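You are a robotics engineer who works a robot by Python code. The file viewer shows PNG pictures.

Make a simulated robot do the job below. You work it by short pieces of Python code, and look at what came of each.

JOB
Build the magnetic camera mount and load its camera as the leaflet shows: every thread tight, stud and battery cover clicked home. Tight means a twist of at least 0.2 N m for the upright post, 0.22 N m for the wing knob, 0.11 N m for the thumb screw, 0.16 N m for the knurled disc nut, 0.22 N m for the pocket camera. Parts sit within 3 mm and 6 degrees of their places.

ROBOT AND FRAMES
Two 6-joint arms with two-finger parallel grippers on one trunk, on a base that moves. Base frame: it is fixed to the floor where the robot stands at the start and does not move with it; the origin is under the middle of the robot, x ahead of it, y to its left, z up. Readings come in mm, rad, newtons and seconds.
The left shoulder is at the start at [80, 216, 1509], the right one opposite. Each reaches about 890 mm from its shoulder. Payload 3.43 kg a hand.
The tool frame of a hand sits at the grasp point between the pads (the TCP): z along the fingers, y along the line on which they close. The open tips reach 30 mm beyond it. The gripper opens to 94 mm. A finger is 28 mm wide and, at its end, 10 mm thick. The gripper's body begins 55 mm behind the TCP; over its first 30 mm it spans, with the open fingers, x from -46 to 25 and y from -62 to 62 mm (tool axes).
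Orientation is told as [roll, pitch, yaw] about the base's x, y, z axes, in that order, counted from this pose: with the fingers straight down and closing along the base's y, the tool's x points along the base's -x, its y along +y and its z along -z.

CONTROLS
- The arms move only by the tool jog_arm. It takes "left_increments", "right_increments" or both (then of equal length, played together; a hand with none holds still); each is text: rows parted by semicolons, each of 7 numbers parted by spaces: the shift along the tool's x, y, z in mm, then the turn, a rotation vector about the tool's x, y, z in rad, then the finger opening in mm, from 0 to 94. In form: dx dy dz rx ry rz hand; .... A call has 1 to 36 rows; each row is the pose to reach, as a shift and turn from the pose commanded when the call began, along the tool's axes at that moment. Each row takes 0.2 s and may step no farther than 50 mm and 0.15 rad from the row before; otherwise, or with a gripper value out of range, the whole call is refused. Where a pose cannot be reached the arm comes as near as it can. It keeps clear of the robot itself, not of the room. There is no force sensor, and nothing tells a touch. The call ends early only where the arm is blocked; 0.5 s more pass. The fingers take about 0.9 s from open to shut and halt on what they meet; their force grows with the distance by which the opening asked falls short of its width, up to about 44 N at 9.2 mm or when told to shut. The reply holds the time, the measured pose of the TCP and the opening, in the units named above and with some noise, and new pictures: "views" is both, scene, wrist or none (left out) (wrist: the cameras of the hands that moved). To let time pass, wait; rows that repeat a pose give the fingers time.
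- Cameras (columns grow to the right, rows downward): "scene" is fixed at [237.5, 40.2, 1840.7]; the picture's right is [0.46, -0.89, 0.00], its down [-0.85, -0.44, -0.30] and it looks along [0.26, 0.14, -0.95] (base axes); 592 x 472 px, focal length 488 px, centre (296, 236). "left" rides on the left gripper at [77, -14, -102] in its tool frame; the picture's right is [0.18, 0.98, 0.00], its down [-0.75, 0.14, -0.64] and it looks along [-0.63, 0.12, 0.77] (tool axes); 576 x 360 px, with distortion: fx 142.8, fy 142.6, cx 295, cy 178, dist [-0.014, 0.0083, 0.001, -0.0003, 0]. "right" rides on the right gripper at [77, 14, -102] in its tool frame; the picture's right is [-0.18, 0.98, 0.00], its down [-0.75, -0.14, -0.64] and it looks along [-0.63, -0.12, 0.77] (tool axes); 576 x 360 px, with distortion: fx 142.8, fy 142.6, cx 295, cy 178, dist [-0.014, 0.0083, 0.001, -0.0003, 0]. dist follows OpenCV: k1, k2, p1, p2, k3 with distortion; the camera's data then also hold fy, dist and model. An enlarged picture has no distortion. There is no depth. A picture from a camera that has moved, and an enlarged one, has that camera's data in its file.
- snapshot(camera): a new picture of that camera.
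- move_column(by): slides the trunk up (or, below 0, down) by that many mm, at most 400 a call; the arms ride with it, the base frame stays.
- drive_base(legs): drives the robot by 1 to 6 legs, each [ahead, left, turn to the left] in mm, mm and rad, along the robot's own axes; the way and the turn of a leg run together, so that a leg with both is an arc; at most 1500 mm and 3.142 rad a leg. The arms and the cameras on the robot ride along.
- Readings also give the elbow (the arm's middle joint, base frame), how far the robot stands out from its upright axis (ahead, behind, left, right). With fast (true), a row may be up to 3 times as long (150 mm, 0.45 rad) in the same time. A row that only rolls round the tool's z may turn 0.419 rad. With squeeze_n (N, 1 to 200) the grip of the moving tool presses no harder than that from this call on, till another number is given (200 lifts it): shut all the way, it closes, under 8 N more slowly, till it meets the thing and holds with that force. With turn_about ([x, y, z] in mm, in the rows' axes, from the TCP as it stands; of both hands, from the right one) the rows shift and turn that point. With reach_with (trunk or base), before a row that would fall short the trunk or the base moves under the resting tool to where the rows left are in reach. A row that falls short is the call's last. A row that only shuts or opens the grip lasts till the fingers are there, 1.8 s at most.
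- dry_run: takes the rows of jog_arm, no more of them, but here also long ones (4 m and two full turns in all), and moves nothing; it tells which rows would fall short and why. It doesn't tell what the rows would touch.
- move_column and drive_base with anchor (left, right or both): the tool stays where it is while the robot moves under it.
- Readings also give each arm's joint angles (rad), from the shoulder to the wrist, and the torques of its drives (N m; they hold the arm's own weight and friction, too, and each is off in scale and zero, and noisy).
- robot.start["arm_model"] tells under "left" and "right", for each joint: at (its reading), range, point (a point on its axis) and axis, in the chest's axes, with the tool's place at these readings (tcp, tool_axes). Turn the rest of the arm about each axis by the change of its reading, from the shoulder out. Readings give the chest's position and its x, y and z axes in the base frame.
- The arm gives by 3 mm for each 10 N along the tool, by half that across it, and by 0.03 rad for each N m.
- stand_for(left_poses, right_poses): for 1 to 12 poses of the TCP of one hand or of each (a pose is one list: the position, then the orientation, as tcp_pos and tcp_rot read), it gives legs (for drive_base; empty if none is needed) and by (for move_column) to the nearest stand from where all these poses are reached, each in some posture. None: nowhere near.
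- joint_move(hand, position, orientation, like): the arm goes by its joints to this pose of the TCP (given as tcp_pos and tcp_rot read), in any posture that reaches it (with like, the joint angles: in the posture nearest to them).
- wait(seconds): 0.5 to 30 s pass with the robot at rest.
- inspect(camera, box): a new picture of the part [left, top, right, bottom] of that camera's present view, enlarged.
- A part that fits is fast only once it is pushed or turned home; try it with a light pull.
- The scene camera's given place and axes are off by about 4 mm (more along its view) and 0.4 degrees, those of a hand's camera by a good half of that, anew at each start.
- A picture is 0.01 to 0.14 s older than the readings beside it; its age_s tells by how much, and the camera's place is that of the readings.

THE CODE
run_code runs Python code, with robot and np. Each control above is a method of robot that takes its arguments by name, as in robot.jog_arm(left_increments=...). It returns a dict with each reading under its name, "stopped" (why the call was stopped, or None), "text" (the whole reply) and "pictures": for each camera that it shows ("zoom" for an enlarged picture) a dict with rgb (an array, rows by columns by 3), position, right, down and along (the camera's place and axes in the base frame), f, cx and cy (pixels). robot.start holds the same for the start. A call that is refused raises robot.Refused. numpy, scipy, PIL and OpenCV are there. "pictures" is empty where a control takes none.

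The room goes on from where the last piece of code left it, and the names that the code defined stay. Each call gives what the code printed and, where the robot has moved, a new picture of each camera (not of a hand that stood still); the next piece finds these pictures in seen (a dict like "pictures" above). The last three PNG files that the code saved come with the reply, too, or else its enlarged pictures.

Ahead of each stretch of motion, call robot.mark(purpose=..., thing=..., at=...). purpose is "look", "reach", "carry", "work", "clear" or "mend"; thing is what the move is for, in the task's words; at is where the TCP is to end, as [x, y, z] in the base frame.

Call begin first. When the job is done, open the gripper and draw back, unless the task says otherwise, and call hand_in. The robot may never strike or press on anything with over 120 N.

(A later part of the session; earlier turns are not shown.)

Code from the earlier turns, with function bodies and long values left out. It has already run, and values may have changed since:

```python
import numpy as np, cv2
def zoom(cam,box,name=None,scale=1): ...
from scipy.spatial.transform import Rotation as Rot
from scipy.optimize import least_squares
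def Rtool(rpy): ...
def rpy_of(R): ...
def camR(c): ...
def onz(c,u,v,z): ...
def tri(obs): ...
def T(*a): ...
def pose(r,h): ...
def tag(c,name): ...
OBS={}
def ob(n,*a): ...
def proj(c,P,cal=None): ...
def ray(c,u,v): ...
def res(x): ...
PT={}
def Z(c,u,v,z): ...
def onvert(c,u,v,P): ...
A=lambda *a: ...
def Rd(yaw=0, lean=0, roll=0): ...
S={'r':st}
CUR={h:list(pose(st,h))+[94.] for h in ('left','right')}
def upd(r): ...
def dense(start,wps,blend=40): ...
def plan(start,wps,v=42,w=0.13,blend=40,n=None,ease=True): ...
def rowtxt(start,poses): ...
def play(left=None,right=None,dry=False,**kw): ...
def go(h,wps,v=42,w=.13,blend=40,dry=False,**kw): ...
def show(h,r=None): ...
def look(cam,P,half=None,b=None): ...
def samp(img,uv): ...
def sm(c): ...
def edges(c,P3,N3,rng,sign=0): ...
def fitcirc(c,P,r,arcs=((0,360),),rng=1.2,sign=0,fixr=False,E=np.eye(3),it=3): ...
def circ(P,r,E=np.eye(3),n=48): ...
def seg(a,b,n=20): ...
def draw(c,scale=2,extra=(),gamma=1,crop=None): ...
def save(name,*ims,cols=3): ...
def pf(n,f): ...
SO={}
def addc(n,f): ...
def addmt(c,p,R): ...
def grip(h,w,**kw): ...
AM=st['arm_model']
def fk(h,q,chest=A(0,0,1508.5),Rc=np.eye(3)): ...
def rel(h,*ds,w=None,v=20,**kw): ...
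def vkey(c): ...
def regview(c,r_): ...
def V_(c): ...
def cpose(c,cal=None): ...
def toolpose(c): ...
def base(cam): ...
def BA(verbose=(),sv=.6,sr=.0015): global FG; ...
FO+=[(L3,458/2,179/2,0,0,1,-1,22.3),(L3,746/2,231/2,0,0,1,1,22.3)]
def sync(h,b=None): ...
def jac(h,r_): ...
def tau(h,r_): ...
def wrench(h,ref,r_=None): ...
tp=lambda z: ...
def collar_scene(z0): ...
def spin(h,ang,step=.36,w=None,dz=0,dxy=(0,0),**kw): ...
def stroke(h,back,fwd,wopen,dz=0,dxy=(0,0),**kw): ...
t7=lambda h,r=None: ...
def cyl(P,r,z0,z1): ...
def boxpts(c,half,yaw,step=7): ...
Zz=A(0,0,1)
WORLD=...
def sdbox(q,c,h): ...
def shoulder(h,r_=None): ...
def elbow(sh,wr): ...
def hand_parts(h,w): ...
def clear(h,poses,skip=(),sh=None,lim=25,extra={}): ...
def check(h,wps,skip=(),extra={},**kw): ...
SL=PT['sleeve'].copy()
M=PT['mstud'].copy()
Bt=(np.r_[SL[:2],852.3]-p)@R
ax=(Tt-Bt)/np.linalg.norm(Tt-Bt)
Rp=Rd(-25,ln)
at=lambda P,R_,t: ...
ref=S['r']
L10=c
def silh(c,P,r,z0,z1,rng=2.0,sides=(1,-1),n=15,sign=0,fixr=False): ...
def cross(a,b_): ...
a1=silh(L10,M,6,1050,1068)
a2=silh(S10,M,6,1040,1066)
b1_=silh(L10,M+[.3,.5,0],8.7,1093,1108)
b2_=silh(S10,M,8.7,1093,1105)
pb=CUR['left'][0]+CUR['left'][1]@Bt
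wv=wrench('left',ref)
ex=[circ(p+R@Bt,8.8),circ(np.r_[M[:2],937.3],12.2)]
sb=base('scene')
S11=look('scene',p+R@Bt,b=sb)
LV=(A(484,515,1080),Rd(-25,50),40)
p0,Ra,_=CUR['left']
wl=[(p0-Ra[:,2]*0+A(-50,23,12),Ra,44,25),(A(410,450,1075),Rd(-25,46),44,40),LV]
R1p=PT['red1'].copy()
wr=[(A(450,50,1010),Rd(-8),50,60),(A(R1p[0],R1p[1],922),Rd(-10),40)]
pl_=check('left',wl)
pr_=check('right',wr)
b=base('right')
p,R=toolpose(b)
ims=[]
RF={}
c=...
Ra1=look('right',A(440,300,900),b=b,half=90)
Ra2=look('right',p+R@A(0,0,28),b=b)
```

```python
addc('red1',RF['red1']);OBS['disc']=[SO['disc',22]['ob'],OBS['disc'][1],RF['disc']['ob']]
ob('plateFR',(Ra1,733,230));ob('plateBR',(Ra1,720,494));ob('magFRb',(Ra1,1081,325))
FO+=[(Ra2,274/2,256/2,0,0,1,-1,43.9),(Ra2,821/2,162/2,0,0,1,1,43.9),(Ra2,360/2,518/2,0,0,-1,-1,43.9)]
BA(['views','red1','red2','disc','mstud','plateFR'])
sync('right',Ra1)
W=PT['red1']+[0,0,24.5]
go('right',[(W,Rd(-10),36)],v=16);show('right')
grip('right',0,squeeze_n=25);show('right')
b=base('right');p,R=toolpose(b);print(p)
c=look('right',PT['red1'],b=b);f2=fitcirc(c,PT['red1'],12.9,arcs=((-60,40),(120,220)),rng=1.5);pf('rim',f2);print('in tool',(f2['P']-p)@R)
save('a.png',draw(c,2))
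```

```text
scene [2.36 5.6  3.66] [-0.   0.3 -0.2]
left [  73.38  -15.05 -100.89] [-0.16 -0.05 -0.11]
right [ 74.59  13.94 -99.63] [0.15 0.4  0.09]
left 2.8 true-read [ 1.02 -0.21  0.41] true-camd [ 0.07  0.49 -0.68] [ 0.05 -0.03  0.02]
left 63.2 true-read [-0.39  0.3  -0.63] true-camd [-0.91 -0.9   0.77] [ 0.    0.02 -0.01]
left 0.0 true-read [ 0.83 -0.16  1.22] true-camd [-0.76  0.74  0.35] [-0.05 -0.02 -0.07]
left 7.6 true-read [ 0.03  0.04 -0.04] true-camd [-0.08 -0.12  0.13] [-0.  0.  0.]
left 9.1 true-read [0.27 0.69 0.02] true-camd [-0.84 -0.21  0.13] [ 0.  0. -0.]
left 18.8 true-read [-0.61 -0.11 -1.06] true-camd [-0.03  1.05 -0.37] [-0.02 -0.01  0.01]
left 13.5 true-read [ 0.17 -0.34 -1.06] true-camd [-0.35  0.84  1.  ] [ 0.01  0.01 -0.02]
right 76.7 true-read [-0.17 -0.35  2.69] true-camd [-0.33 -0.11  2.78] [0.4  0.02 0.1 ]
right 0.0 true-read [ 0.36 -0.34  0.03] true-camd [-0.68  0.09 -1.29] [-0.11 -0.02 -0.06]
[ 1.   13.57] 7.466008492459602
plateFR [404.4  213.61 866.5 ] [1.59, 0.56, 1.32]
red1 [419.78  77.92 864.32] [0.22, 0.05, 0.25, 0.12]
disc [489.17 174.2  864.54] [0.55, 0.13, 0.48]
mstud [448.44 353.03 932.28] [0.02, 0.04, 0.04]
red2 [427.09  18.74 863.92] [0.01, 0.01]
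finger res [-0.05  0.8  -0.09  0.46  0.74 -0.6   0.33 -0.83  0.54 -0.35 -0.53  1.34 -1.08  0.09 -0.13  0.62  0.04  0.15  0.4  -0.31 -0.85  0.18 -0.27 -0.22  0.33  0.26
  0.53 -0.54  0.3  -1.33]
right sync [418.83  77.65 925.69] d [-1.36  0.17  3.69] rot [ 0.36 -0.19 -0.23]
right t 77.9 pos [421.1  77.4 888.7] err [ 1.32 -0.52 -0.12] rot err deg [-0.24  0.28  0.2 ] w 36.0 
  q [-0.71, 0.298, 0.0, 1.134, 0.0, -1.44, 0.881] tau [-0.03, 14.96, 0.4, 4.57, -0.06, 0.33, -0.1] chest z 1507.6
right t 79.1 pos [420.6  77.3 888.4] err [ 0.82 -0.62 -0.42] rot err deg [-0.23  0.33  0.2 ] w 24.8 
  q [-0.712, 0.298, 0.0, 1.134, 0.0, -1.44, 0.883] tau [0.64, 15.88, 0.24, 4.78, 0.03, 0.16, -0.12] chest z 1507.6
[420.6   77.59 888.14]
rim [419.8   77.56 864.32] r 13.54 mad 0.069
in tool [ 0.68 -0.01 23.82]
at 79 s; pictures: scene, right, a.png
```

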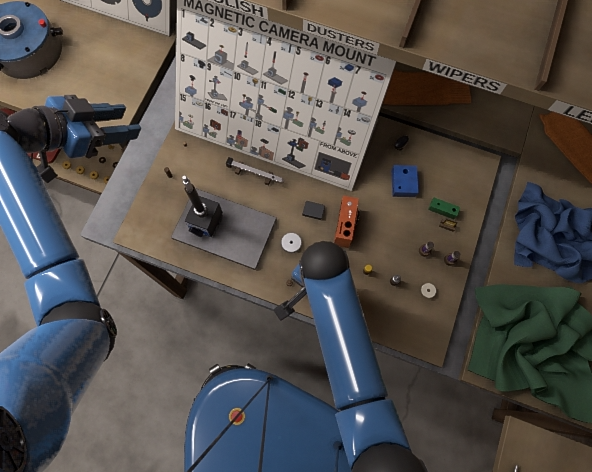

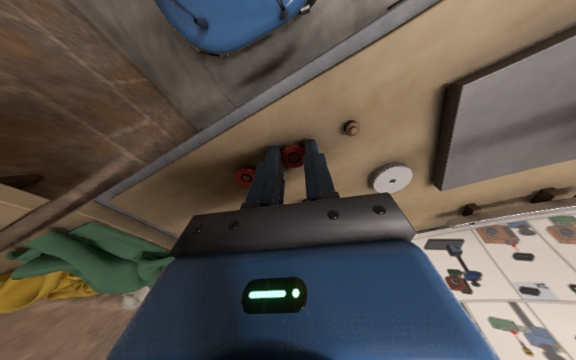

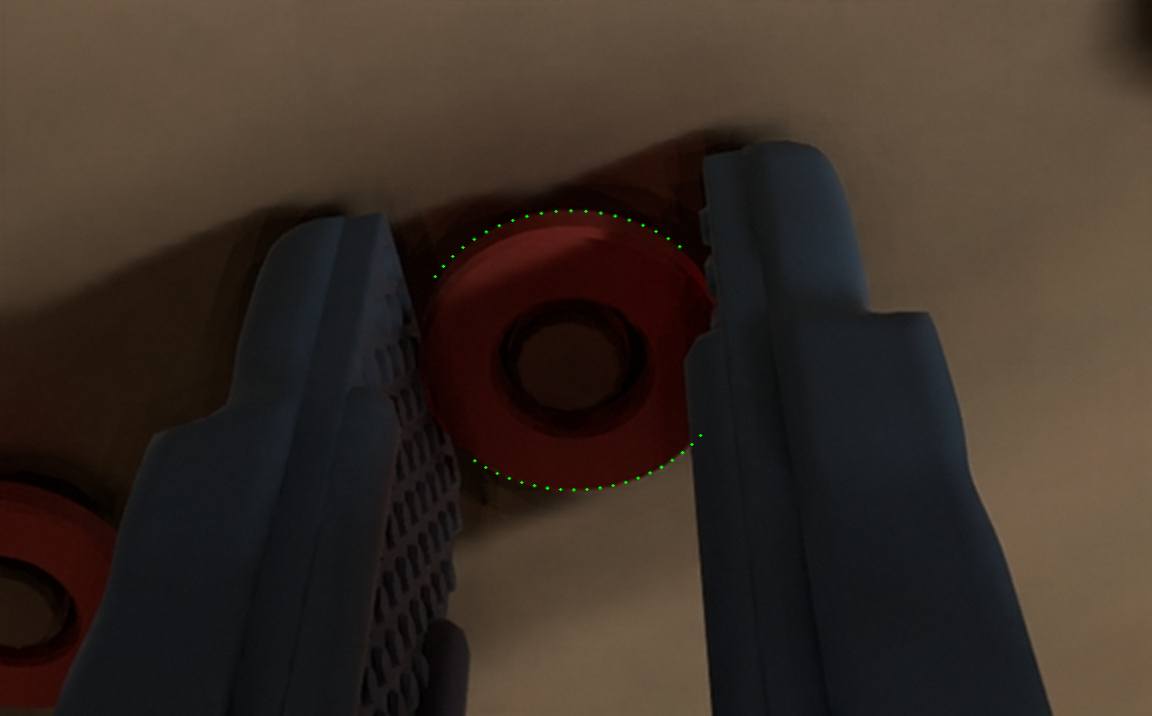

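```python
o_=OBS['magFRb'].pop();OBS['magBRb'].append(o_)
BA(['views','red1','red2','disc','mstud','plateFR','bluebig','bluesmall','blueFL','blueBL','blueFR'])
M=PT['mstud'].copy()
p,R=toolpose(c);c['ov']=[]
f2=fitcirc(c,PT['red1'],12.9,arcs=((-60,40),),rng=1.5,fixr=True);pf('rim',f2);print('in tool',(f2['P']-p)@R)
f3=fitcirc(c,PT['red1'],6.8,arcs=((-80,60),),rng=.6,fixr=False);pf('hole',f3);print('in tool',(f3['P']-p)@R)
# reach from the planned stand, tried as the same poses moved into the present frame
def as_now(P,R_,C,hd):
    Rz=Rot.from_euler('z',-hd,degrees=True).as_matrix();return Rz@(np.array(P,float)-A(C[0],C[1],0)),Rz@R_
C1=(58,-53);H1=30
T_=[(A(420,77,1000),Rd(20)),(A(448,353,1135),Rd(20)),(A(448,353,1065),Rd(20)),(A(600,100,1100),Rd(20)),(A(724,20,895),Rd(27)),(A(500,68,905),Rd(7)),(A(409,362,1125),Rd(7))]
print(robot.dry_run(right_increments=rowtxt(CUR['right'],[(*as_now(P,R_,C1,H1),30) for P,R_ in T_]))['text'])
T_=[(A(484,515,1080),Rd(-25,50)),(A(520,470,1060),Rd(-50,20)),(A(586,372,900),Rd(-83)),(A(395,500,1080),Rd(-83)),(A(406,385,1080),Rd(-83))]
print(robot.dry_run(left_increments=rowtxt(CUR['left'],[(*as_now(P,R_,C1,H1),30) for P,R_ in T_]))['text'])
```

```text
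scene [2.55 3.36 1.54] [-0.15  0.31 -0.21]
left [  73.22  -15.28 -101.04] [-0.1   0.04 -0.05]
right [ 74.78  15.1  -99.12] [-0.08  0.01 -0.  ]
left 2.8 true-read [ 0.67 -0.23  0.49] true-camd [-0.28  0.47 -0.6 ] [ 0.01 -0.01 -0.02]
left 63.2 true-read [-0.62  0.32 -0.48] true-camd [-1.14 -0.88  0.92] [ 0.    0.03 -0.02]
left 0.0 true-read [ 0.91 -0.39  0.99] true-camd [-0.67  0.51  0.12] [ 0.04  0.01 -0.02]
left 7.6 true-read [ 0.03  0.04 -0.04] true-camd [-0.08 -0.12  0.13] [ 0. -0. -0.]
left 9.1 true-read [ 0.23  0.65 -0.01] true-camd [-0.88 -0.26  0.1 ] [ 0.  0. -0.]
left 18.8 true-read [-0.89 -0.07 -0.72] true-camd [-0.31  1.08 -0.03] [-0.    0.01  0.01]
left 13.5 true-read [ 0.2  -0.29 -1.01] true-camd [-0.33  0.89  1.05] [ 0.03 -0.   -0.03]
right 76.7 true-read [ 0.58 -0.27  0.05] true-camd [ 0.42 -0.04  0.15] [-0.01 -0.04 -0.01]
right 0.0 true-read [ 0.12 -0.24  0.51] true-camd [-0.92  0.19 -0.81] [-0.01  0.03  0.01]
[ 1.   13.56] 0.5204311359668005
plateFR [405.2  211.98 863.86] [0.48, 0.19, 0.36]
red1 [420.07  77.5  862.88] [0.07, 0.1, 0.22, 0.11]
disc [490.11 173.16 861.17] [0.21, 0.25, 0.29]
bluebig [741.2   27.44 877.21] [0.3, 0.51, 0.08, 0.31]
bluesmall [700.71  22.94 877.77] [0.03, 0.03]
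blueBL [742.41  55.55 877.87] [0.24, 0.25, 0.07]
blueFR [708.84 -16.85 876.46] [0.46, 0.46]
blueFL [686.72  27.76 876.39] [0.36, 0.36]
mstud [448.25 352.93 932.54] [0.05, 0.05, 0.04]
red2 [427.22  17.96 862.78] [0.07, 0.07]
finger res [ 0.09  0.9  -0.04  0.52  0.55 -0.73  0.24 -1.02  0.42 -0.35 -0.28  0.92 -0.73  0.07  0.5   0.72  0.22  0.22  0.32 -0.4  -0.7   0.22 -0.31 -0.28 -0.2   0.34
  0.17 -0.46  0.28 -1.6 ]
rim [421.49  77.01 862.88] r 12.9 mad 0.047
in tool [-1.08 -0.26 25.26]
hole [421.72  76.31 862.88] r 5.61 mad 0.064
in tool [-1.42 -0.91 25.26]
right hand would fall short: row 4 (row 4: joint 5 at its end (1 is at the shoulder); short by 63.0 mm and 0.0 rad; another posture of the arm reaches the last pose; with reach_with the robot looks for a place from which the rows are in reach)
left hand would fall short: row 3, 4, 5 (row 3: the arm is stretched; short by 68.0 mm and 0.244 rad; no clear posture reaches the last pose from here; it does with the base -71.0 mm ahead and 71.0 to the left; it does with the tool turned by [0.244, -0.105, 0.0] rad about the base axes; with reach_with the robot looks for a place from which the rows are in reach)
at 79 s; pictures: scene
```

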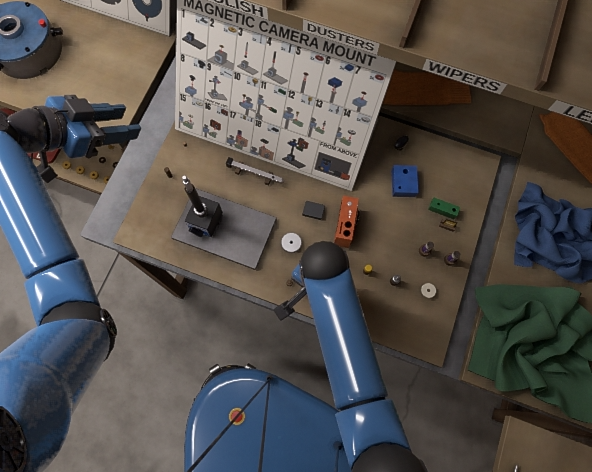

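```python
def ik(h,P,R_,C,hd,dz=0,q0=None):
    ch=A(C[0],C[1],1508+dz);Rc=Rot.from_euler('z',hd,degrees=True).as_matrix();sh=ch+Rc@A(79.6,215.6 if h=='left' else -215.6,0)
    wr=np.array(P,float)-205*R_[:,2]-[0,0,-1.5];d=(wr-sh)@Rc;D=np.linalg.norm(d)
    if D>681: return 'far by %.0f'%(D-681)
    az=np.arctan2(d[1],d[0]);a=np.arctan2(np.hypot(d[0],d[1]),-d[2])-np.arccos((364.2**2+D*D-319.7**2)/(2*364.2*D));e=np.pi-np.arccos((364.2**2+319.7**2-D*D)/(2*364.2*319.7))
    q=A(az if h=='left' else -az,a-.1,0,e+.21,0,-1.5,0);idx=[0,1,3,4,5,6]
    def rs(x):
        q[idx]=x;p,R=fk(h,q,ch,Rc);return np.r_[p-P-[0,0,1.5],200*Rot.from_matrix(R@R_.T).as_rotvec()]
    best=None
    for q7 in (0,2,-2):
        x0=q[idx].copy();x0[3]=0;x0[4]=-1.5;x0[5]=q7;s=least_squares(rs,x0)
        if s.cost<1e-2: break
    x=s.x.copy();x[5]=(x[5]+np.pi)%(2*np.pi)-np.pi;rg=np.array(AM[h]['range'])[idx];m=np.minimum(x-rg[:,0],rg[:,1]-x)
    return 'q %s D %.0f margin %.2f (j%d)%s'%(np.round(x,2),D,m.min(),idx[m.argmin()]+1,'  <<<<' if m.min()<.02 else '')
H1=35;C1=A(235,-200)-Rot.from_euler('z',H1,degrees=True).as_matrix()[:2,:2]@A(79.6,-215.6);print(C1)
for n,P,R_,dz in (('start',A(420,77,1000),Rd(20),0),('post hi',A(448,353,1135),Rd(20),0),('post lo',A(448,353,1060),Rd(20),0),('blue',A(722,18,888),Rd(27),0),('knob',A(800,62,890),Rd(-22),-150),('thumb',A(409,362,1125),Rd(7),0),('red2',A(427,18,888),Rd(20),0)):
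    print('R',n,ik('right',P,R_,C1,H1,dz))
for n,P,R_,dz in (('view',*LV[:2],0),('view',*LV[:2],-150),('bar',A(586,372,886),Rd(-83),-180),('bar0',A(393,500,1075),Rd(-83),0),('bar1',A(406,385,1075),Rd(-83),0)):
    print('L',n,ik('left',P,R_,C1,H1,dz))
```

```text
[ 46.13 -69.05]
R start q [-0.37 -0.05  1.93  0.   -1.88  0.63] D 449 margin 0.12 (j6)
R post hi q [-0.59  0.77  1.12  0.   -1.9   0.85] D 616 margin 0.11 (j6)
R post lo q [-0.59  0.74  0.94  0.   -1.69  0.85] D 640 margin 0.32 (j6)
R blue q [ 0.19  0.66  0.54 -0.   -1.2  -0.05] D 675 margin 0.51 (j4)
R knob q [ 0.18  0.92  0.53 -0.   -1.46  0.82] D 675 margin 0.50 (j4)
R thumb q [-0.66  0.75  1.13  0.   -1.88  1.15] D 614 margin 0.12 (j6)
R red2 q [-0.24 -0.17  1.7  -0.   -1.53  0.5 ] D 505 margin 0.48 (j6)
L view q [ 0.27  0.6   1.03  0.85 -1.42 -1.36] D 629 margin 0.59 (j6)
L view q [ 0.27  0.68  1.37  0.84 -1.7  -1.05] D 574 margin 0.31 (j6)
L bar q [-0.26  1.    0.45  0.   -1.46 -1.8 ] D 679 margin 0.42 (j4)
L bar0 q [ 0.1   0.55  1.34  0.   -1.89 -2.16] D 580 margin 0.12 (j6)
L bar1 q [-0.1   0.39  1.59  0.   -1.99 -1.95] D 529 margin 0.02 (j6)
at 79 s; pictures: none, as the robot has not moved
```

```python
sb=base('scene')
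for z in (300,600,800): print(z,onz(sb,505,415,z),onz(sb,495,410,z),onz(sb,463,378,z),onz(sb,180,295,z))
Wt=A(-1.0,0,25.3)
robot.mark(purpose='carry',thing='red washer',at=[448,353,1068])
p0=CUR['right'][0]
go('right',[(p0+[0,0,25],Rd(-10),0,15),(A(440,60,1010),Rd(-12),0)],v=35)
def rebase(h):
    p,R=pose(S['r'],h);CUR[h][0],CUR[h][1]=p,R
r=upd(robot.drive_base(legs=[[46+1.4,-69-1.3,np.radians(35)]],anchor='left'))
print(r['text']);show('left');rebase('right');rebase('left')
```

```text
300 [ 457.33 -559.61  300.  ] [ 456.75 -528.21  300.  ] [ 497.99 -409.33  300.  ] [317.21 483.91 300.  ]
600 [ 414.21 -443.32  600.  ] [ 413.74 -418.04  600.  ] [ 446.94 -322.35  600.  ] [301.42 396.68 600.  ]
800 [ 385.46 -365.79  800.  ] [ 385.07 -344.6   800.  ] [ 412.91 -264.36  800.  ] [290.89 338.53 800.  ]
time: 86.0
left_tcp_pos: [485.6, 514.8, 1081.2]
left_tcp_rot: [0.0, -0.87, -0.439]
left_width: 40.1
left_joint angles: [0.276, 0.511, 0.0, 1.187, 0.841, -1.464, -1.314]
left_joint torques: [-0.76, 16.13, 0.55, 7.15, 0.86, 0.09, 0.02]
left_elbow: [139.5, 332.7, 1208.8]
right_tcp_pos: [393.3, 251.1, 1008.3]
right_tcp_rot: [-0.006, 0.008, 0.401]
right_width: 24.8
right_joint angles: [-0.653, 0.293, 0.0, 1.524, 0.0, -1.826, 0.86]
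right_joint torques: [0.28, 15.69, 0.44, 4.85, 0.0, 0.23, -0.2]
right_elbow: [297.4, -49.3, 1170.5]
trunk travel left (down, up): [-840.0, 0.0]
robot x, y, heading: [61.5, -55.5, 0.607]
stands out: [710.0, 394.0, 423.0, 368.0]
chest position: [65.2, -51.2, 1508.5]
chest axes: [[0.8205, 0.5716, -0.0003], [-0.5716, 0.8205, -0.0001], [0.0002, 0.0003, 1.0]]
left t 86.0 pos [ 485.6  514.8 1081.2] err [ 1.6 -0.2  1.2] rot err deg [ 0.06  0.14 -0.15] w 40.1 
  q [0.276, 0.511, 0.0, 1.187, 0.841, -1.464, -1.314] tau [-0.76, 16.13, 0.55, 7.15, 0.86, 0.09, 0.02] chest z 1508.5
at 86 s; pictures: scene, right
```

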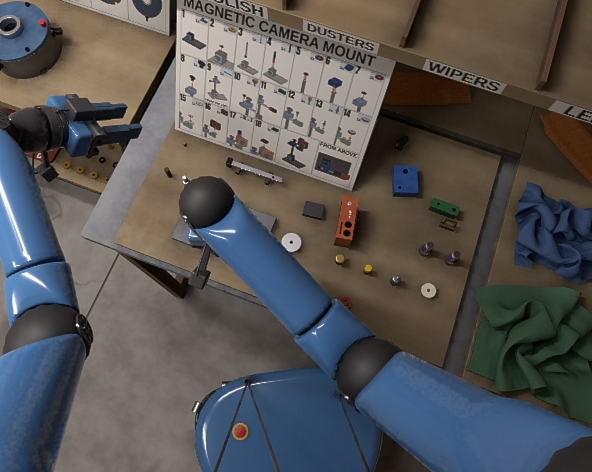

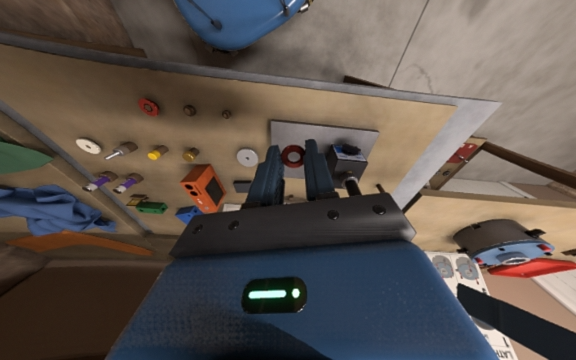

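```python
Rw=Rd(20)
wps=[(A(405,270,1125),Rd(21),0,50),(at(A(M[0],M[1],1097),Rw,Wt),Rw,0)]
ps=check('right',wps,skip=('red1',),v=35);WORLD.pop('red1')
play(right=ps);show('right');ref=S['r']
b=base('right');p,R=toolpose(b);print(p,np.degrees(rpy_of(R)))
ex=[circ(p+R@Wt,12.9),circ(np.r_[M[:2],1087],3),circ(np.r_[M[:2],1072],6),circ(np.r_[M[:2],1039.5],8.8)]
c=look('right',A(M[0],M[1],1060),b=b);bl=base('left');cl=look('left',A(M[0],M[1],1080),b=bl)
save('a.png',draw(c,2,gamma=.8,extra=ex));save('b.png',draw(cl,2,gamma=.8,extra=ex))
```

```text
clearance (22 rows): {('post', 'finger'): (6.3, 21)}
right hand would fall short: row 4, 5 (row 4: joint 5 at its end (1 is at the shoulder); short by 30.0 mm and 0.017 rad; another posture of the arm reaches the last pose; with reach_with the robot looks for a place from which the rows are in reach)
right t 86.9 pos [ 401.3  265.8 1081.7] err [-46.01 -86.78 -40.6 ] rot err deg [-0.04  0.11  1.6 ] w 24.8 
  q [-0.646, 0.38, 0.0, 1.63, 0.002, -2.012, 0.876] tau [0.03, 17.23, 0.33, 4.5, -0.02, 0.14, -0.13] chest z 1508.5
[ 401.13  265.57 1081.67] [-0.07  0.12 21.67]
at 87 s; pictures: scene, right, a.png, b.png
```

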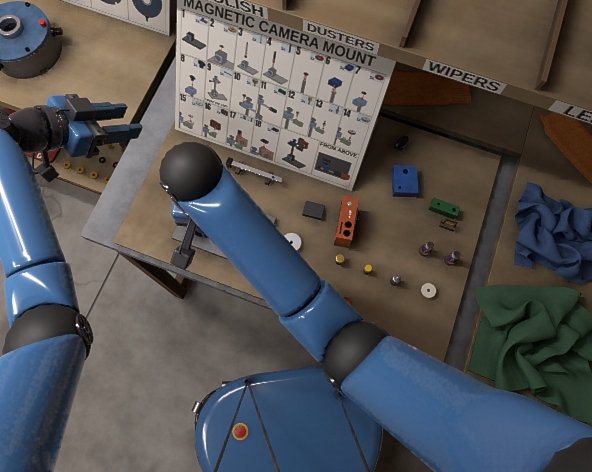

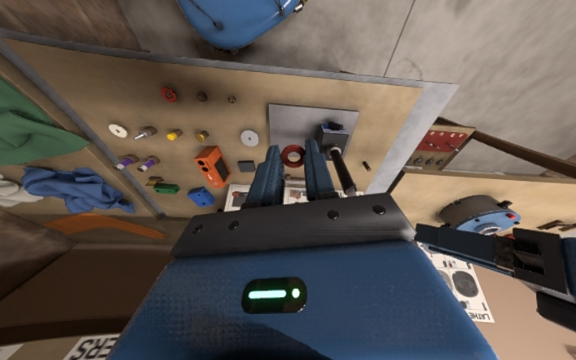

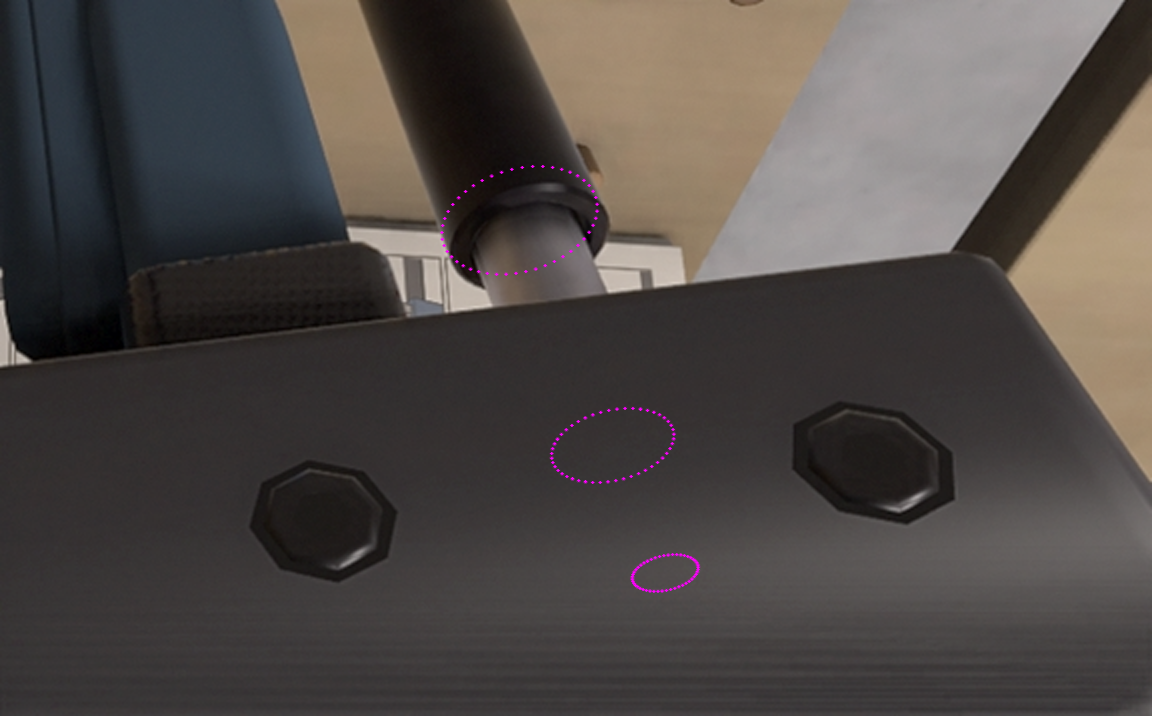

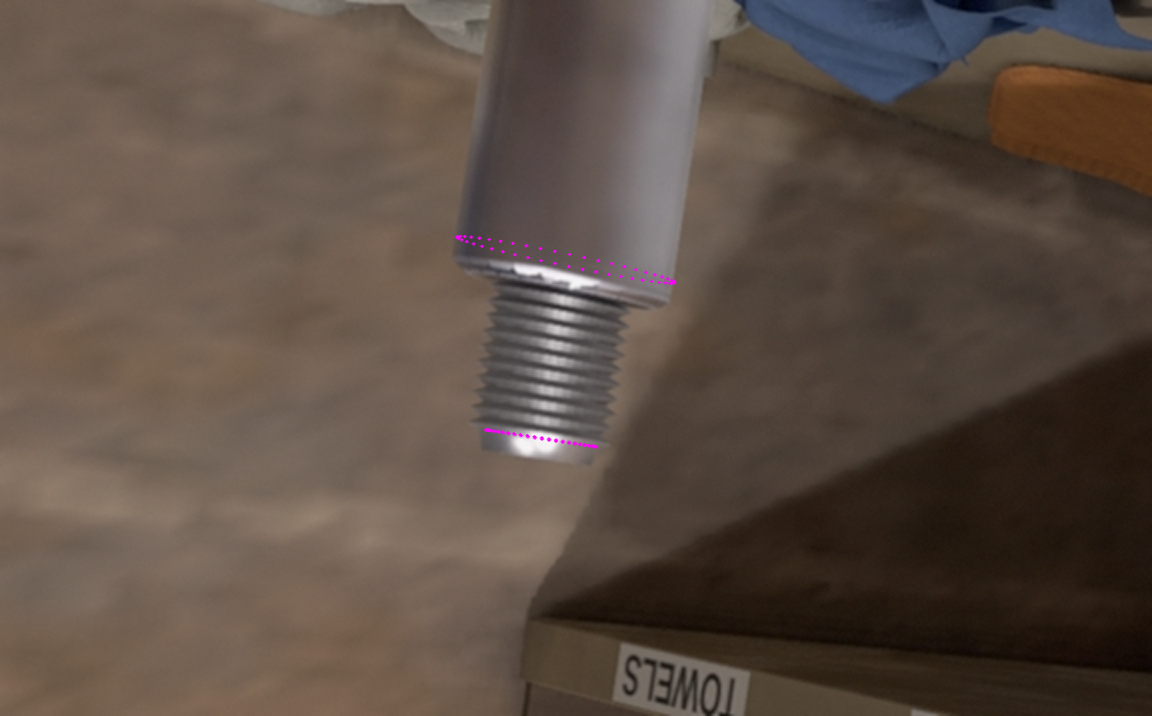

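```python
def zmax(h,P,sh=None):
    sh=shoulder(h) if sh is None else sh;rr=np.linalg.norm(np.array(P)[:2]-sh[:2])
    return sh[2]-205+100.8-np.sqrt(max(364.2**2-(rr-303.4)**2,0))
def clampz(h,ps,m=4):
    return [(A(P[0],P[1],min(P[2],zmax(h,P)-m)) if R_[2,2]<-.9995 else P,R_,w) for P,R_,w in ps]
def check(h,wps,skip=(),extra={},strict=True,m=4,**kw):
    ps=clampz(h,plan(CUR[h],wps,**kw),m);clear(h,clampz(h,plan(CUR[h],wps,v=8,w=.04,blend=kw.get('blend',40)),m),skip,extra=extra);r=play(**{h:ps},dry=True)
    if strict and 'every row is in reach' not in r['text']: raise RuntimeError('out of reach')
    return ps
_play=play
def play(left=None,right=None,dry=False,**kw):
    r=_play(left,right,dry,**kw)
    if not dry:
        for h,ps in (('left',left),('right',right)):
            if ps and np.linalg.norm(pose(r,h)[0]-CUR[h][0])>12: print('!!! far from aim',h,r['text']);raise RuntimeError('off path')
    return r
print(S['r']['text'].split('\n')[0:2])
rebase('right')
WORLD['post']=cyl(M,6,923,1089);WORLD['sleeve']=cyl(M,8.8,937,1042)
wps=[(A(480,315,1135),Rw,0,30),(at(A(M[0],M[1],1099),Rw,Wt),Rw,0)]
ps=check('right',wps,v=30,extra={'washer':[(A(-1,0,27),A(13,13,2.5))]})
for q in ps: print(q[0])
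```

```text
['time: 86.9', 'left_tcp_pos: [485.4, 515.2, 1081.1]']
clearance (20 rows): {('post', 'finger'): (5.3, 19), ('post', 'washer'): (5.8, 19)}
every row is in reach
[ 411.74  272.33 1082.63]
[ 430.73  284.2  1093.19]
[ 449.72  296.07 1105.44]
[ 467.53  309.66 1120.57]
[ 464.69  332.56 1129.98]
[ 452.28  346.87 1125.93]
[ 447.31  352.58 1124.3 ]
at 87 s; pictures: scene
```

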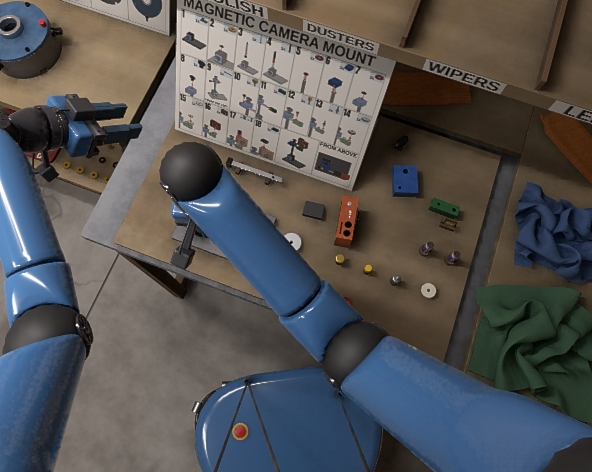

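```python
play(right=ps);show('right');ref=S['r']
b=base('right');p,R=toolpose(b);print(p,np.degrees(rpy_of(R)))
ex=[circ(p+R@Wt,12.9),circ(np.r_[M[:2],1089],3),circ(np.r_[M[:2],1074],6),circ(np.r_[M[:2],1041.5],8.8)]
c=look('right',A(M[0],M[1],1070),b=b);bl=base('left');cl=look('left',A(M[0],M[1],1085),b=bl)
save('a.png',draw(c,2,gamma=.8,extra=ex));save('b.png',draw(cl,2,gamma=.8,extra=ex))
```

```text
right t 88.8 pos [ 446.7  350.2 1124.3] err [-0.61 -2.38  0.  ] rot err deg [ 0.25 -0.03 -0.  ] w 24.8 
  q [-0.618, 0.681, 0.0, 1.257, 0.0, -1.934, 0.876] tau [-0.22, 23.06, 0.49, 4.42, -0.12, 0.25, -0.18] chest z 1508.5
[ 446.45  350.23 1124.18] [ 0.18 -0.15 20.03]
at 89 s; pictures: scene, right, a.png, b.png
```

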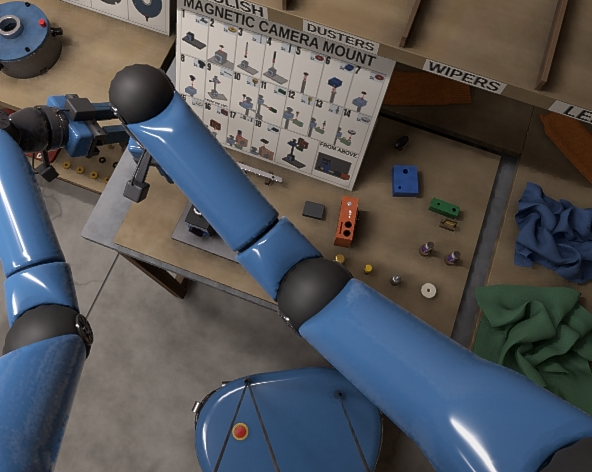

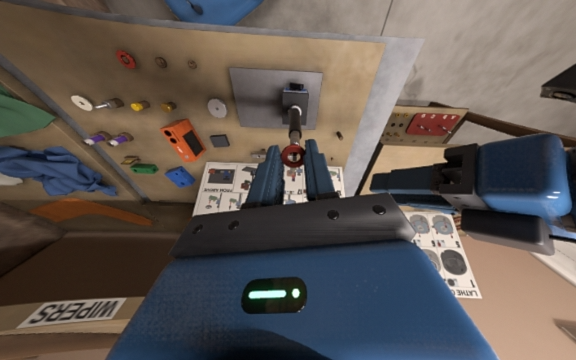

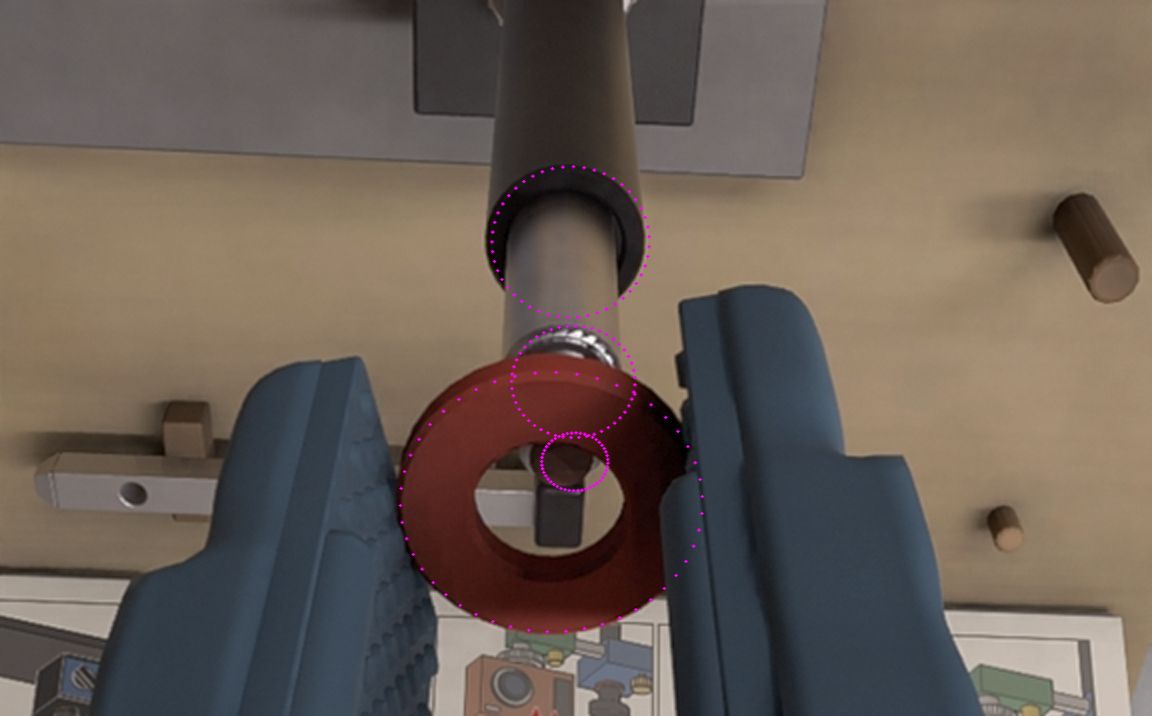

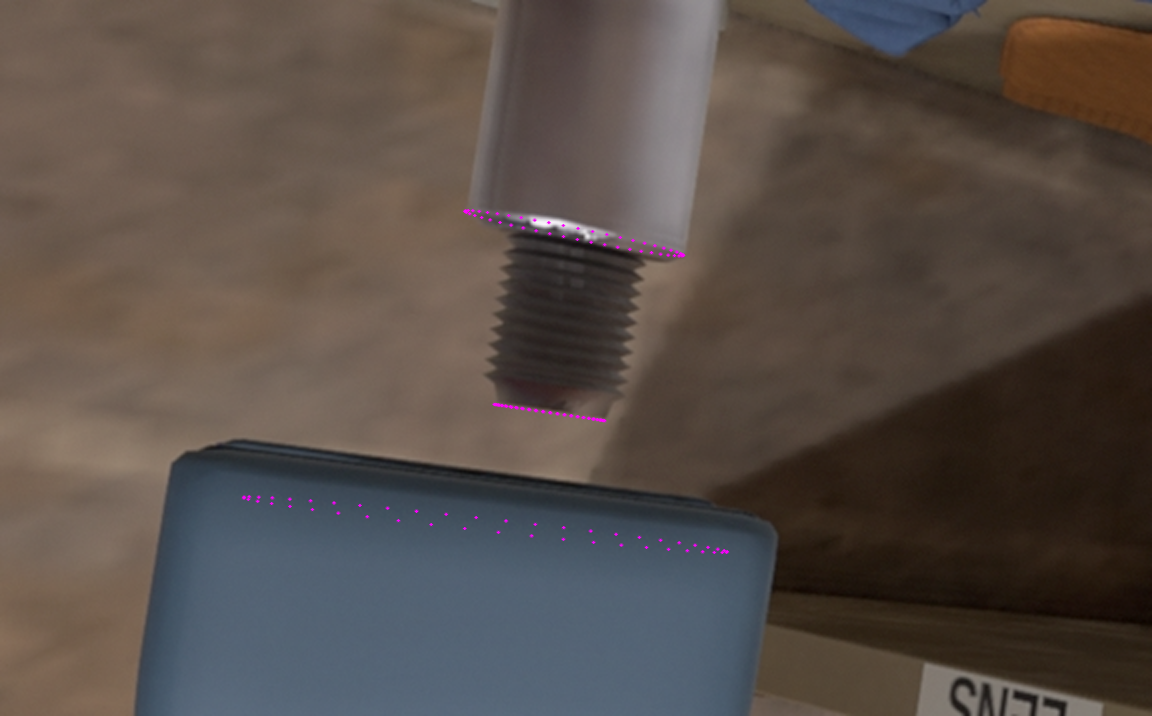

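```python
c['ov']=[];cl['ov']=[]
a1=silh(c,M,6,1050,1069,rng=1.8);a2=silh(cl,M,6,1058,1071);print(a1,a2,'post',cross(a1,a2))
# near finger's outer edges and tip as the left camera sees them
def inplane(c,u,v,P0,n):
    o,d=ray(c,u/2,v/2);return o+d*((P0-o)@n)/(d@n)
for nm,u,v,y in (('edgeA',160,560,21),('edgeB',770,600,21),('pad corner',232,440,13.4),('pad corner',712,502,13.4)):
    print(nm,(inplane(cl,u,v,p+R@A(0,y,0),R[:,1])-p)@R)
ft=fitcirc(c,np.r_[cross(a1,a2),1089],3,arcs=((-50,90),),rng=1,fixr=True);pf('tip',ft)
fh=fitcirc(c,p+R@Wt,12.9,arcs=((-30,70),),rng=1,fixr=True);pf('washer',fh);print((fh['P']-p)@R)
fsl=fitcirc(c,np.r_[cross(a1,a2),1041.5],8.8,arcs=((70,120),(280,330)),rng=1);pf('sleeve top',fsl)
cs=look('left',A(M[0],M[1],1040),b=bl);save('a.png',draw(c,2,crop=(A(M[0],M[1],1075),300)),draw(cs,2,extra=[circ(np.r_[M[:2],1041.5],8.8)],crop=(A(M[0],M[1],1040),300),gamma=.7))
```

```text
{'n': array([-0.18,  0.98]), 'd': np.float64(263.1289608406633), 'off': -1.12, 'r': 5.95} {'n': array([0.93, 0.38]), 'd': np.float64(548.5504789905589), 'off': 0.08, 'r': 6.01} post [448.76 351.88]
edgeA [14.27 21.   21.27]
edgeB [-14.84  21.    22.67]
pad corner [12.4  13.4  29.83]
pad corner [-11.43  13.4   29.82]
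tip [ 448.44  351.53 1089.  ] r 3.0 mad 0.146
washer [ 447.67  350.57 1098.88] r 12.9 mad 0.015
[-1.2  -0.18 25.3 ]
sleeve top [ 448.34  352.33 1041.5 ] r 8.85 mad 0.014
at 89 s; pictures: a.png
```

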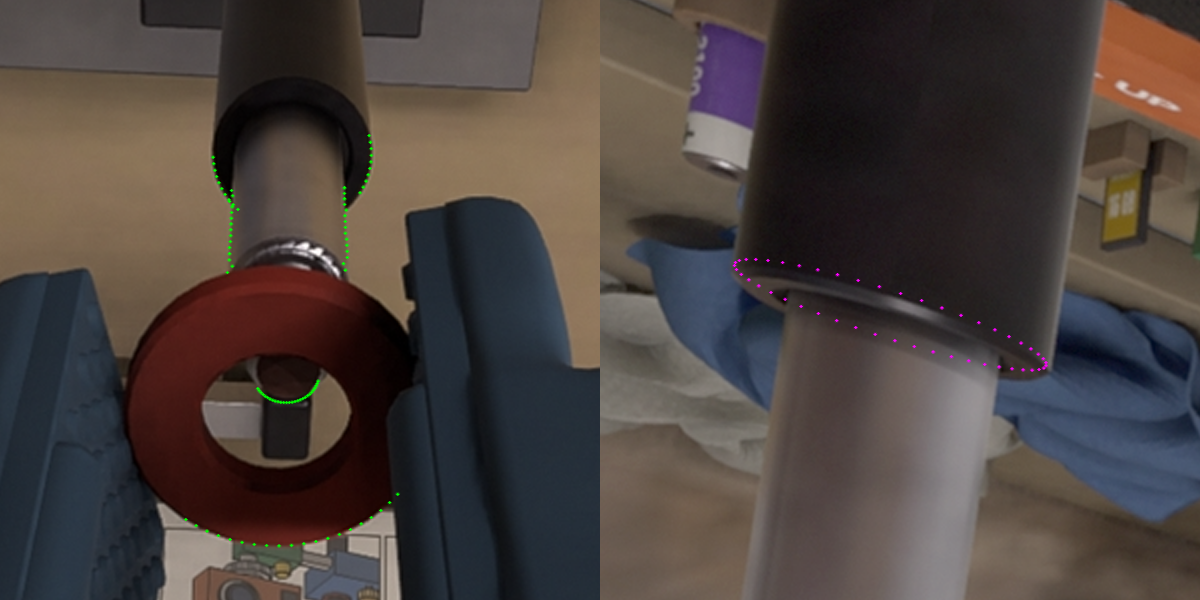

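```python
d=A(.9,1.15,0)
rel('right',d+[0,0,-5],d+[0,0,-26],v=6);show('right');wv=wrench('right',ref);print(wv)
b=base('right');p,R=toolpose(b);c=look('right',p+R@Wt,b=b)
save('a.png',draw(c,2,gamma=.8,extra=[circ(p+R@Wt,12.9)]))
```

```text
right t 90.3 pos [ 446.8  351.9 1100.8] err [-1.41 -1.83  2.5 ] rot err deg [ 0.13 -0.2   0.11] w 24.8 
  q [-0.618, 0.674, 0.0, 1.192, -0.003, -1.864, 0.874] tau [0.63, 20.26, 0.2, 3.64, 0.12, 0.57, -0.22] chest z 1509.0
[ 0.62 -2.77 -4.37  0.94  0.24  0.04]
at 90 s; pictures: scene, right, a.png
```

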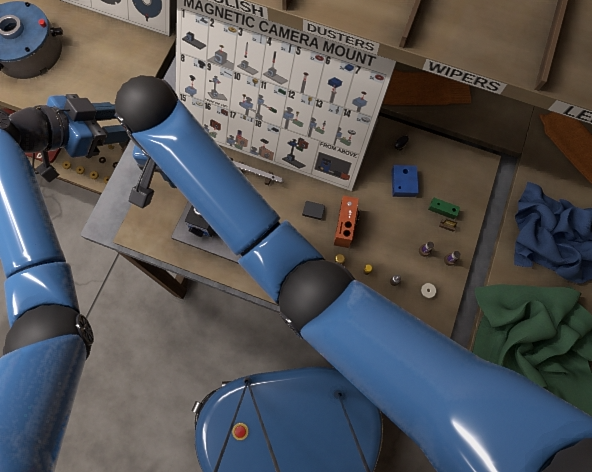

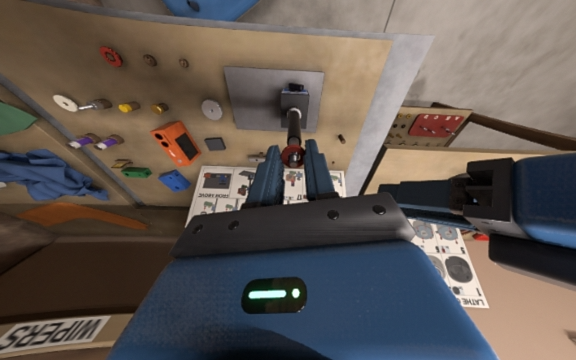

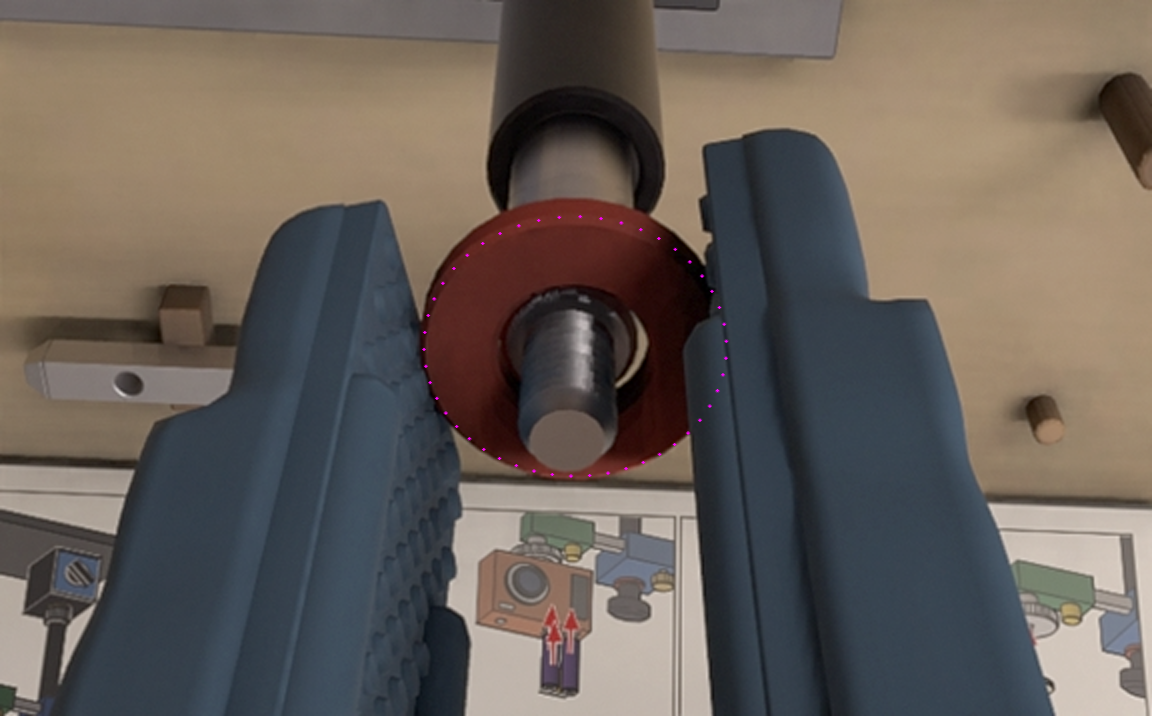

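```python
rel('right',(.1,-.3,-28.5),v=10);show('right');print(wrench('right',ref))
robot.mark(purpose='clear',thing='red washer',at=[490,320,1080])
grip('right',42)
bl=base('left');cl=look('left',A(M[0],M[1],1050),b=bl,half=25)
b=base('right');p,R=toolpose(b);c=look('right',p+R@Wt,b=b);print(p)
ex=[circ(np.r_[M[:2],1046.3],12.9)]
save('a.png',draw(c,1,gamma=.8,extra=ex),draw(cl,1,gamma=.8,extra=ex))
sb=base('scene');Sb=look('scene',A(725,20,877),b=sb)
save('b.png',draw(Sb,2,gamma=.7,extra=[PT[k] for k in ('bluebig','bluesmall','blueBL','blueFR','blueFL')]))
```

```text
right t 91.6 pos [ 448.4  352.6 1070.2] err [ 0.09 -0.83  0.4 ] rot err deg [ 0.09 -0.09  0.17] w 24.8 
  q [-0.616, 0.66, 0.0, 1.124, -0.002, -1.782, 0.873] tau [0.57, 21.99, 0.23, 4.98, 0.0, 0.34, -0.17] chest z 1508.5
[-0.42 -5.1   0.35  1.17 -0.   -0.01]
[ 448.32  351.62 1069.2 ]
at 92 s; pictures: scene, right, a.png, b.png
```

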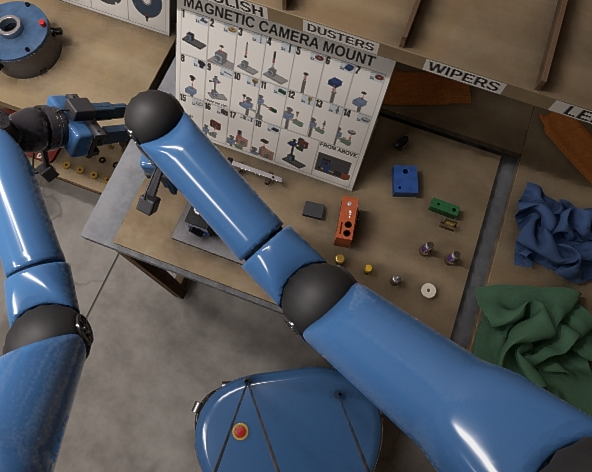

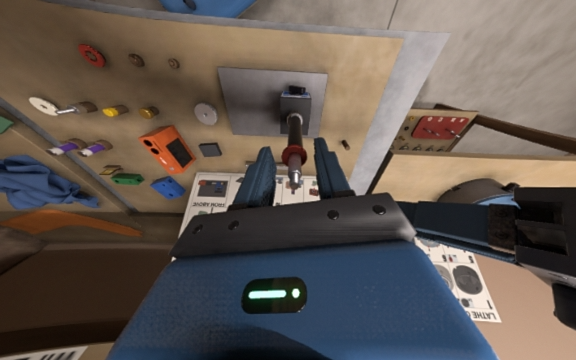

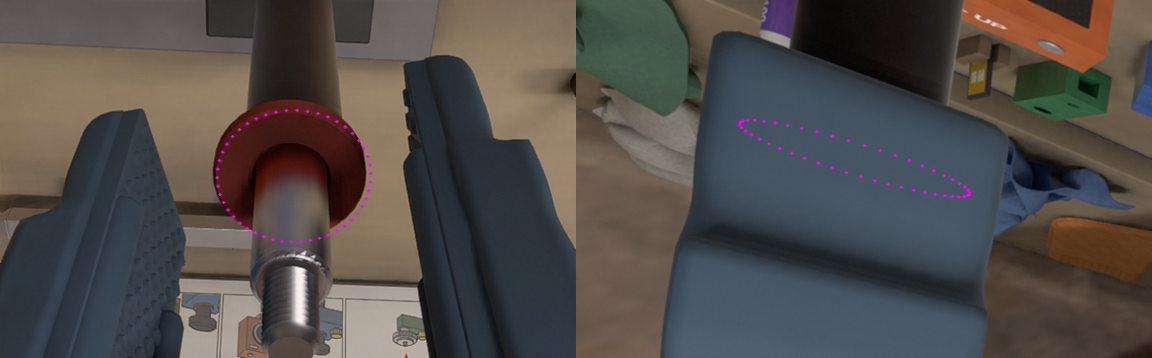

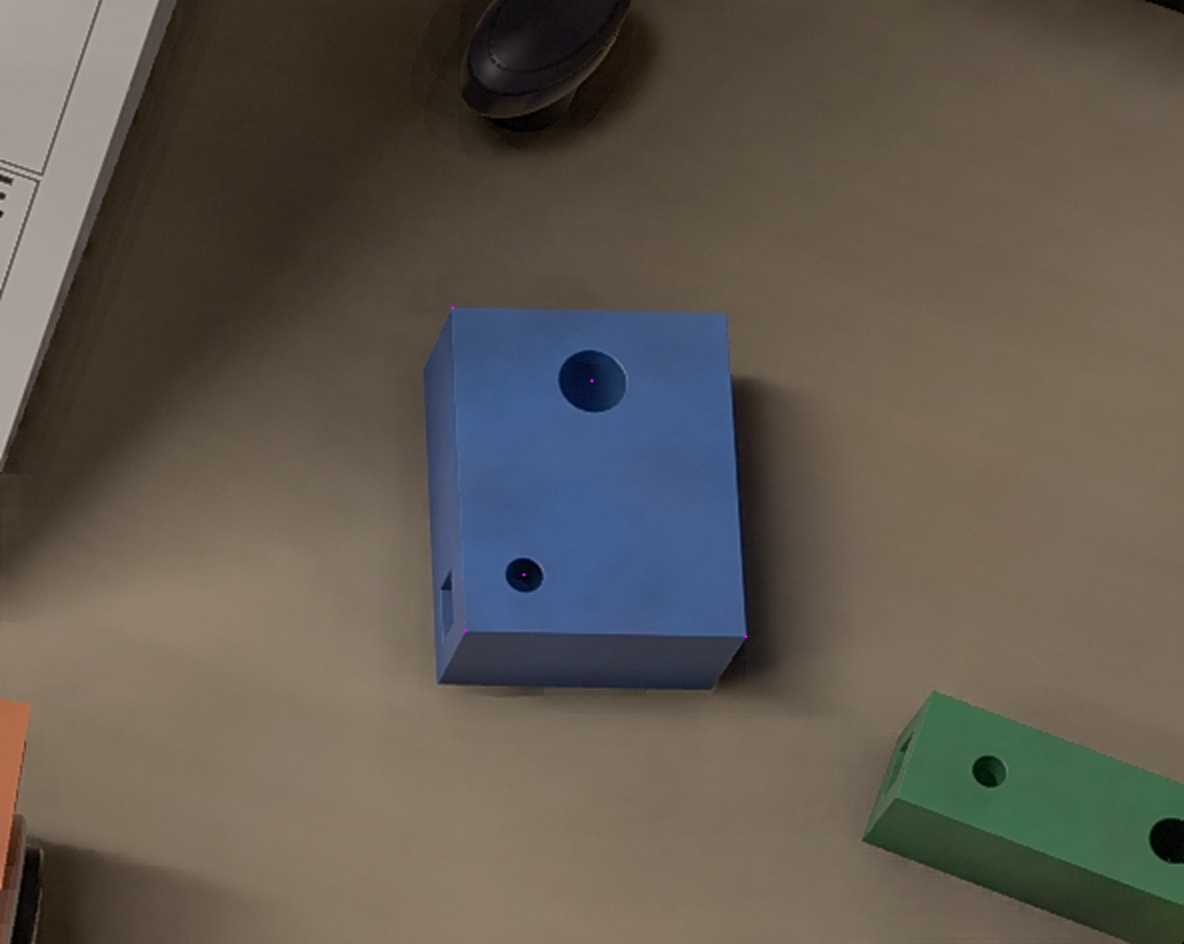

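```python
fb=fitcirc(Sb,PT['bluebig'],6.4,rng=1);pf('big',fb);fsm=fitcirc(Sb,PT['bluesmall'],3.4,rng=1);pf('small',fsm)
cs_=[Z(Sb,u,v,877) for u,v in ((453,308),(727,314),(746,636),(466,631))]
for q in cs_: print(q)
e=(cs_[0]-cs_[3])+(cs_[1]-cs_[2]);azb=np.degrees(np.arctan2(e[1],e[0]));print(azb,np.linalg.norm(e)/2,np.linalg.norm(cs_[0]-cs_[1]),np.linalg.norm(cs_[2]-cs_[3]))
ub=e/np.linalg.norm(e);vb=np.cross(Zz,ub)
for q in cs_+[fsm['P']]: print((q-fb['P'])@ub,(q-fb['P'])@vb)
WORLD['washer1']=cyl(M,13,1042,1046)
gb=np.r_[(fb['P']-10*ub)[:2],886];Rb=Rd(azb)
p0=CUR['right'][0]
wps=[(p0+A(50,18,2),Rw,50,22),(A(600,110,1010),Rd(24),72,80),(gb+[-5,0,70],Rb,72,25),(gb+[0,0,32],Rb,70)]
ps=check('right',wps)
robot.mark(purpose='reach',thing='blue block',at=list(gb))
play(right=ps);show('right')
b=base('right');p,R=toolpose(b);print(p,np.degrees(rpy_of(R)))
Rb1=look('right',fb['P']-15*ub,b=b,half=40);f=fitcirc(Rb1,fb['P'],6.4,rng=2.5);pf('big',f);f_=fitcirc(Rb1,fsm['P'],3.4,rng=2);pf('small',f_)
save('a.png',draw(Rb1,2,gamma=.7,extra=cs_))
bl=base('left');cl=look('left',A(M[0],M[1],1062),b=bl,half=25);save('b.png',draw(cl,2,gamma=.7,extra=[circ(np.r_[M[:2],1046.3],12.9),circ(np.r_[M[:2],1089],3)]))
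```

```text
big [741.13  27.31 877.21] r 6.04 mad 0.036
small [700.61  22.88 877.77] r 3.23 mad 0.02
[742.79  55.54 877.  ]
[764.8   11.13 877.  ]
[708.68 -16.81 877.  ]
[686.39  27.69 877.  ]
26.368849473012073 62.797631518980445 49.56188661517457 49.76659051565624
14.024094265031419 24.55112443595241
14.022194883739058 -25.010762142826767
-48.66678665534488 -25.11288103508891
-48.882187233845535 24.653243328214554
-38.276129889913854 14.033640516358139
clearance (68 rows): {('post', 'finger'): (13.0, 0), ('sleeve', 'finger'): (12.2, 0), ('washer1', 'finger'): (8.1, 0), ('shelf', 'wrist'): (-8.8, 66), ('shelf', 'forearm'): (2.7, 63), ('leaflet', 'body'): (20.6, 61), ('blue', 'finger'): (14.1, 67)}
every row is in reach
right t 95.8 pos [732.6  23.1 917.9] err [ 0.43  0.23 -0.1 ] rot err deg [ 0.13 -0.    0.04] w 69.7 
  q [0.202, 0.522, 0.0, 0.881, 0.002, -1.403, -0.058] tau [0.01, 19.53, 0.48, 4.78, -0.04, 0.14, -0.06] chest z 1508.5
[732.6   22.77 918.02] [ 0.11 -0.03 26.47]
big [741.15  27.73 877.21] r 6.04 mad 0.045
small [700.83  23.29 877.77] r 3.34 mad 0.023
at 96 s; pictures: scene, right, a.png, b.png
```

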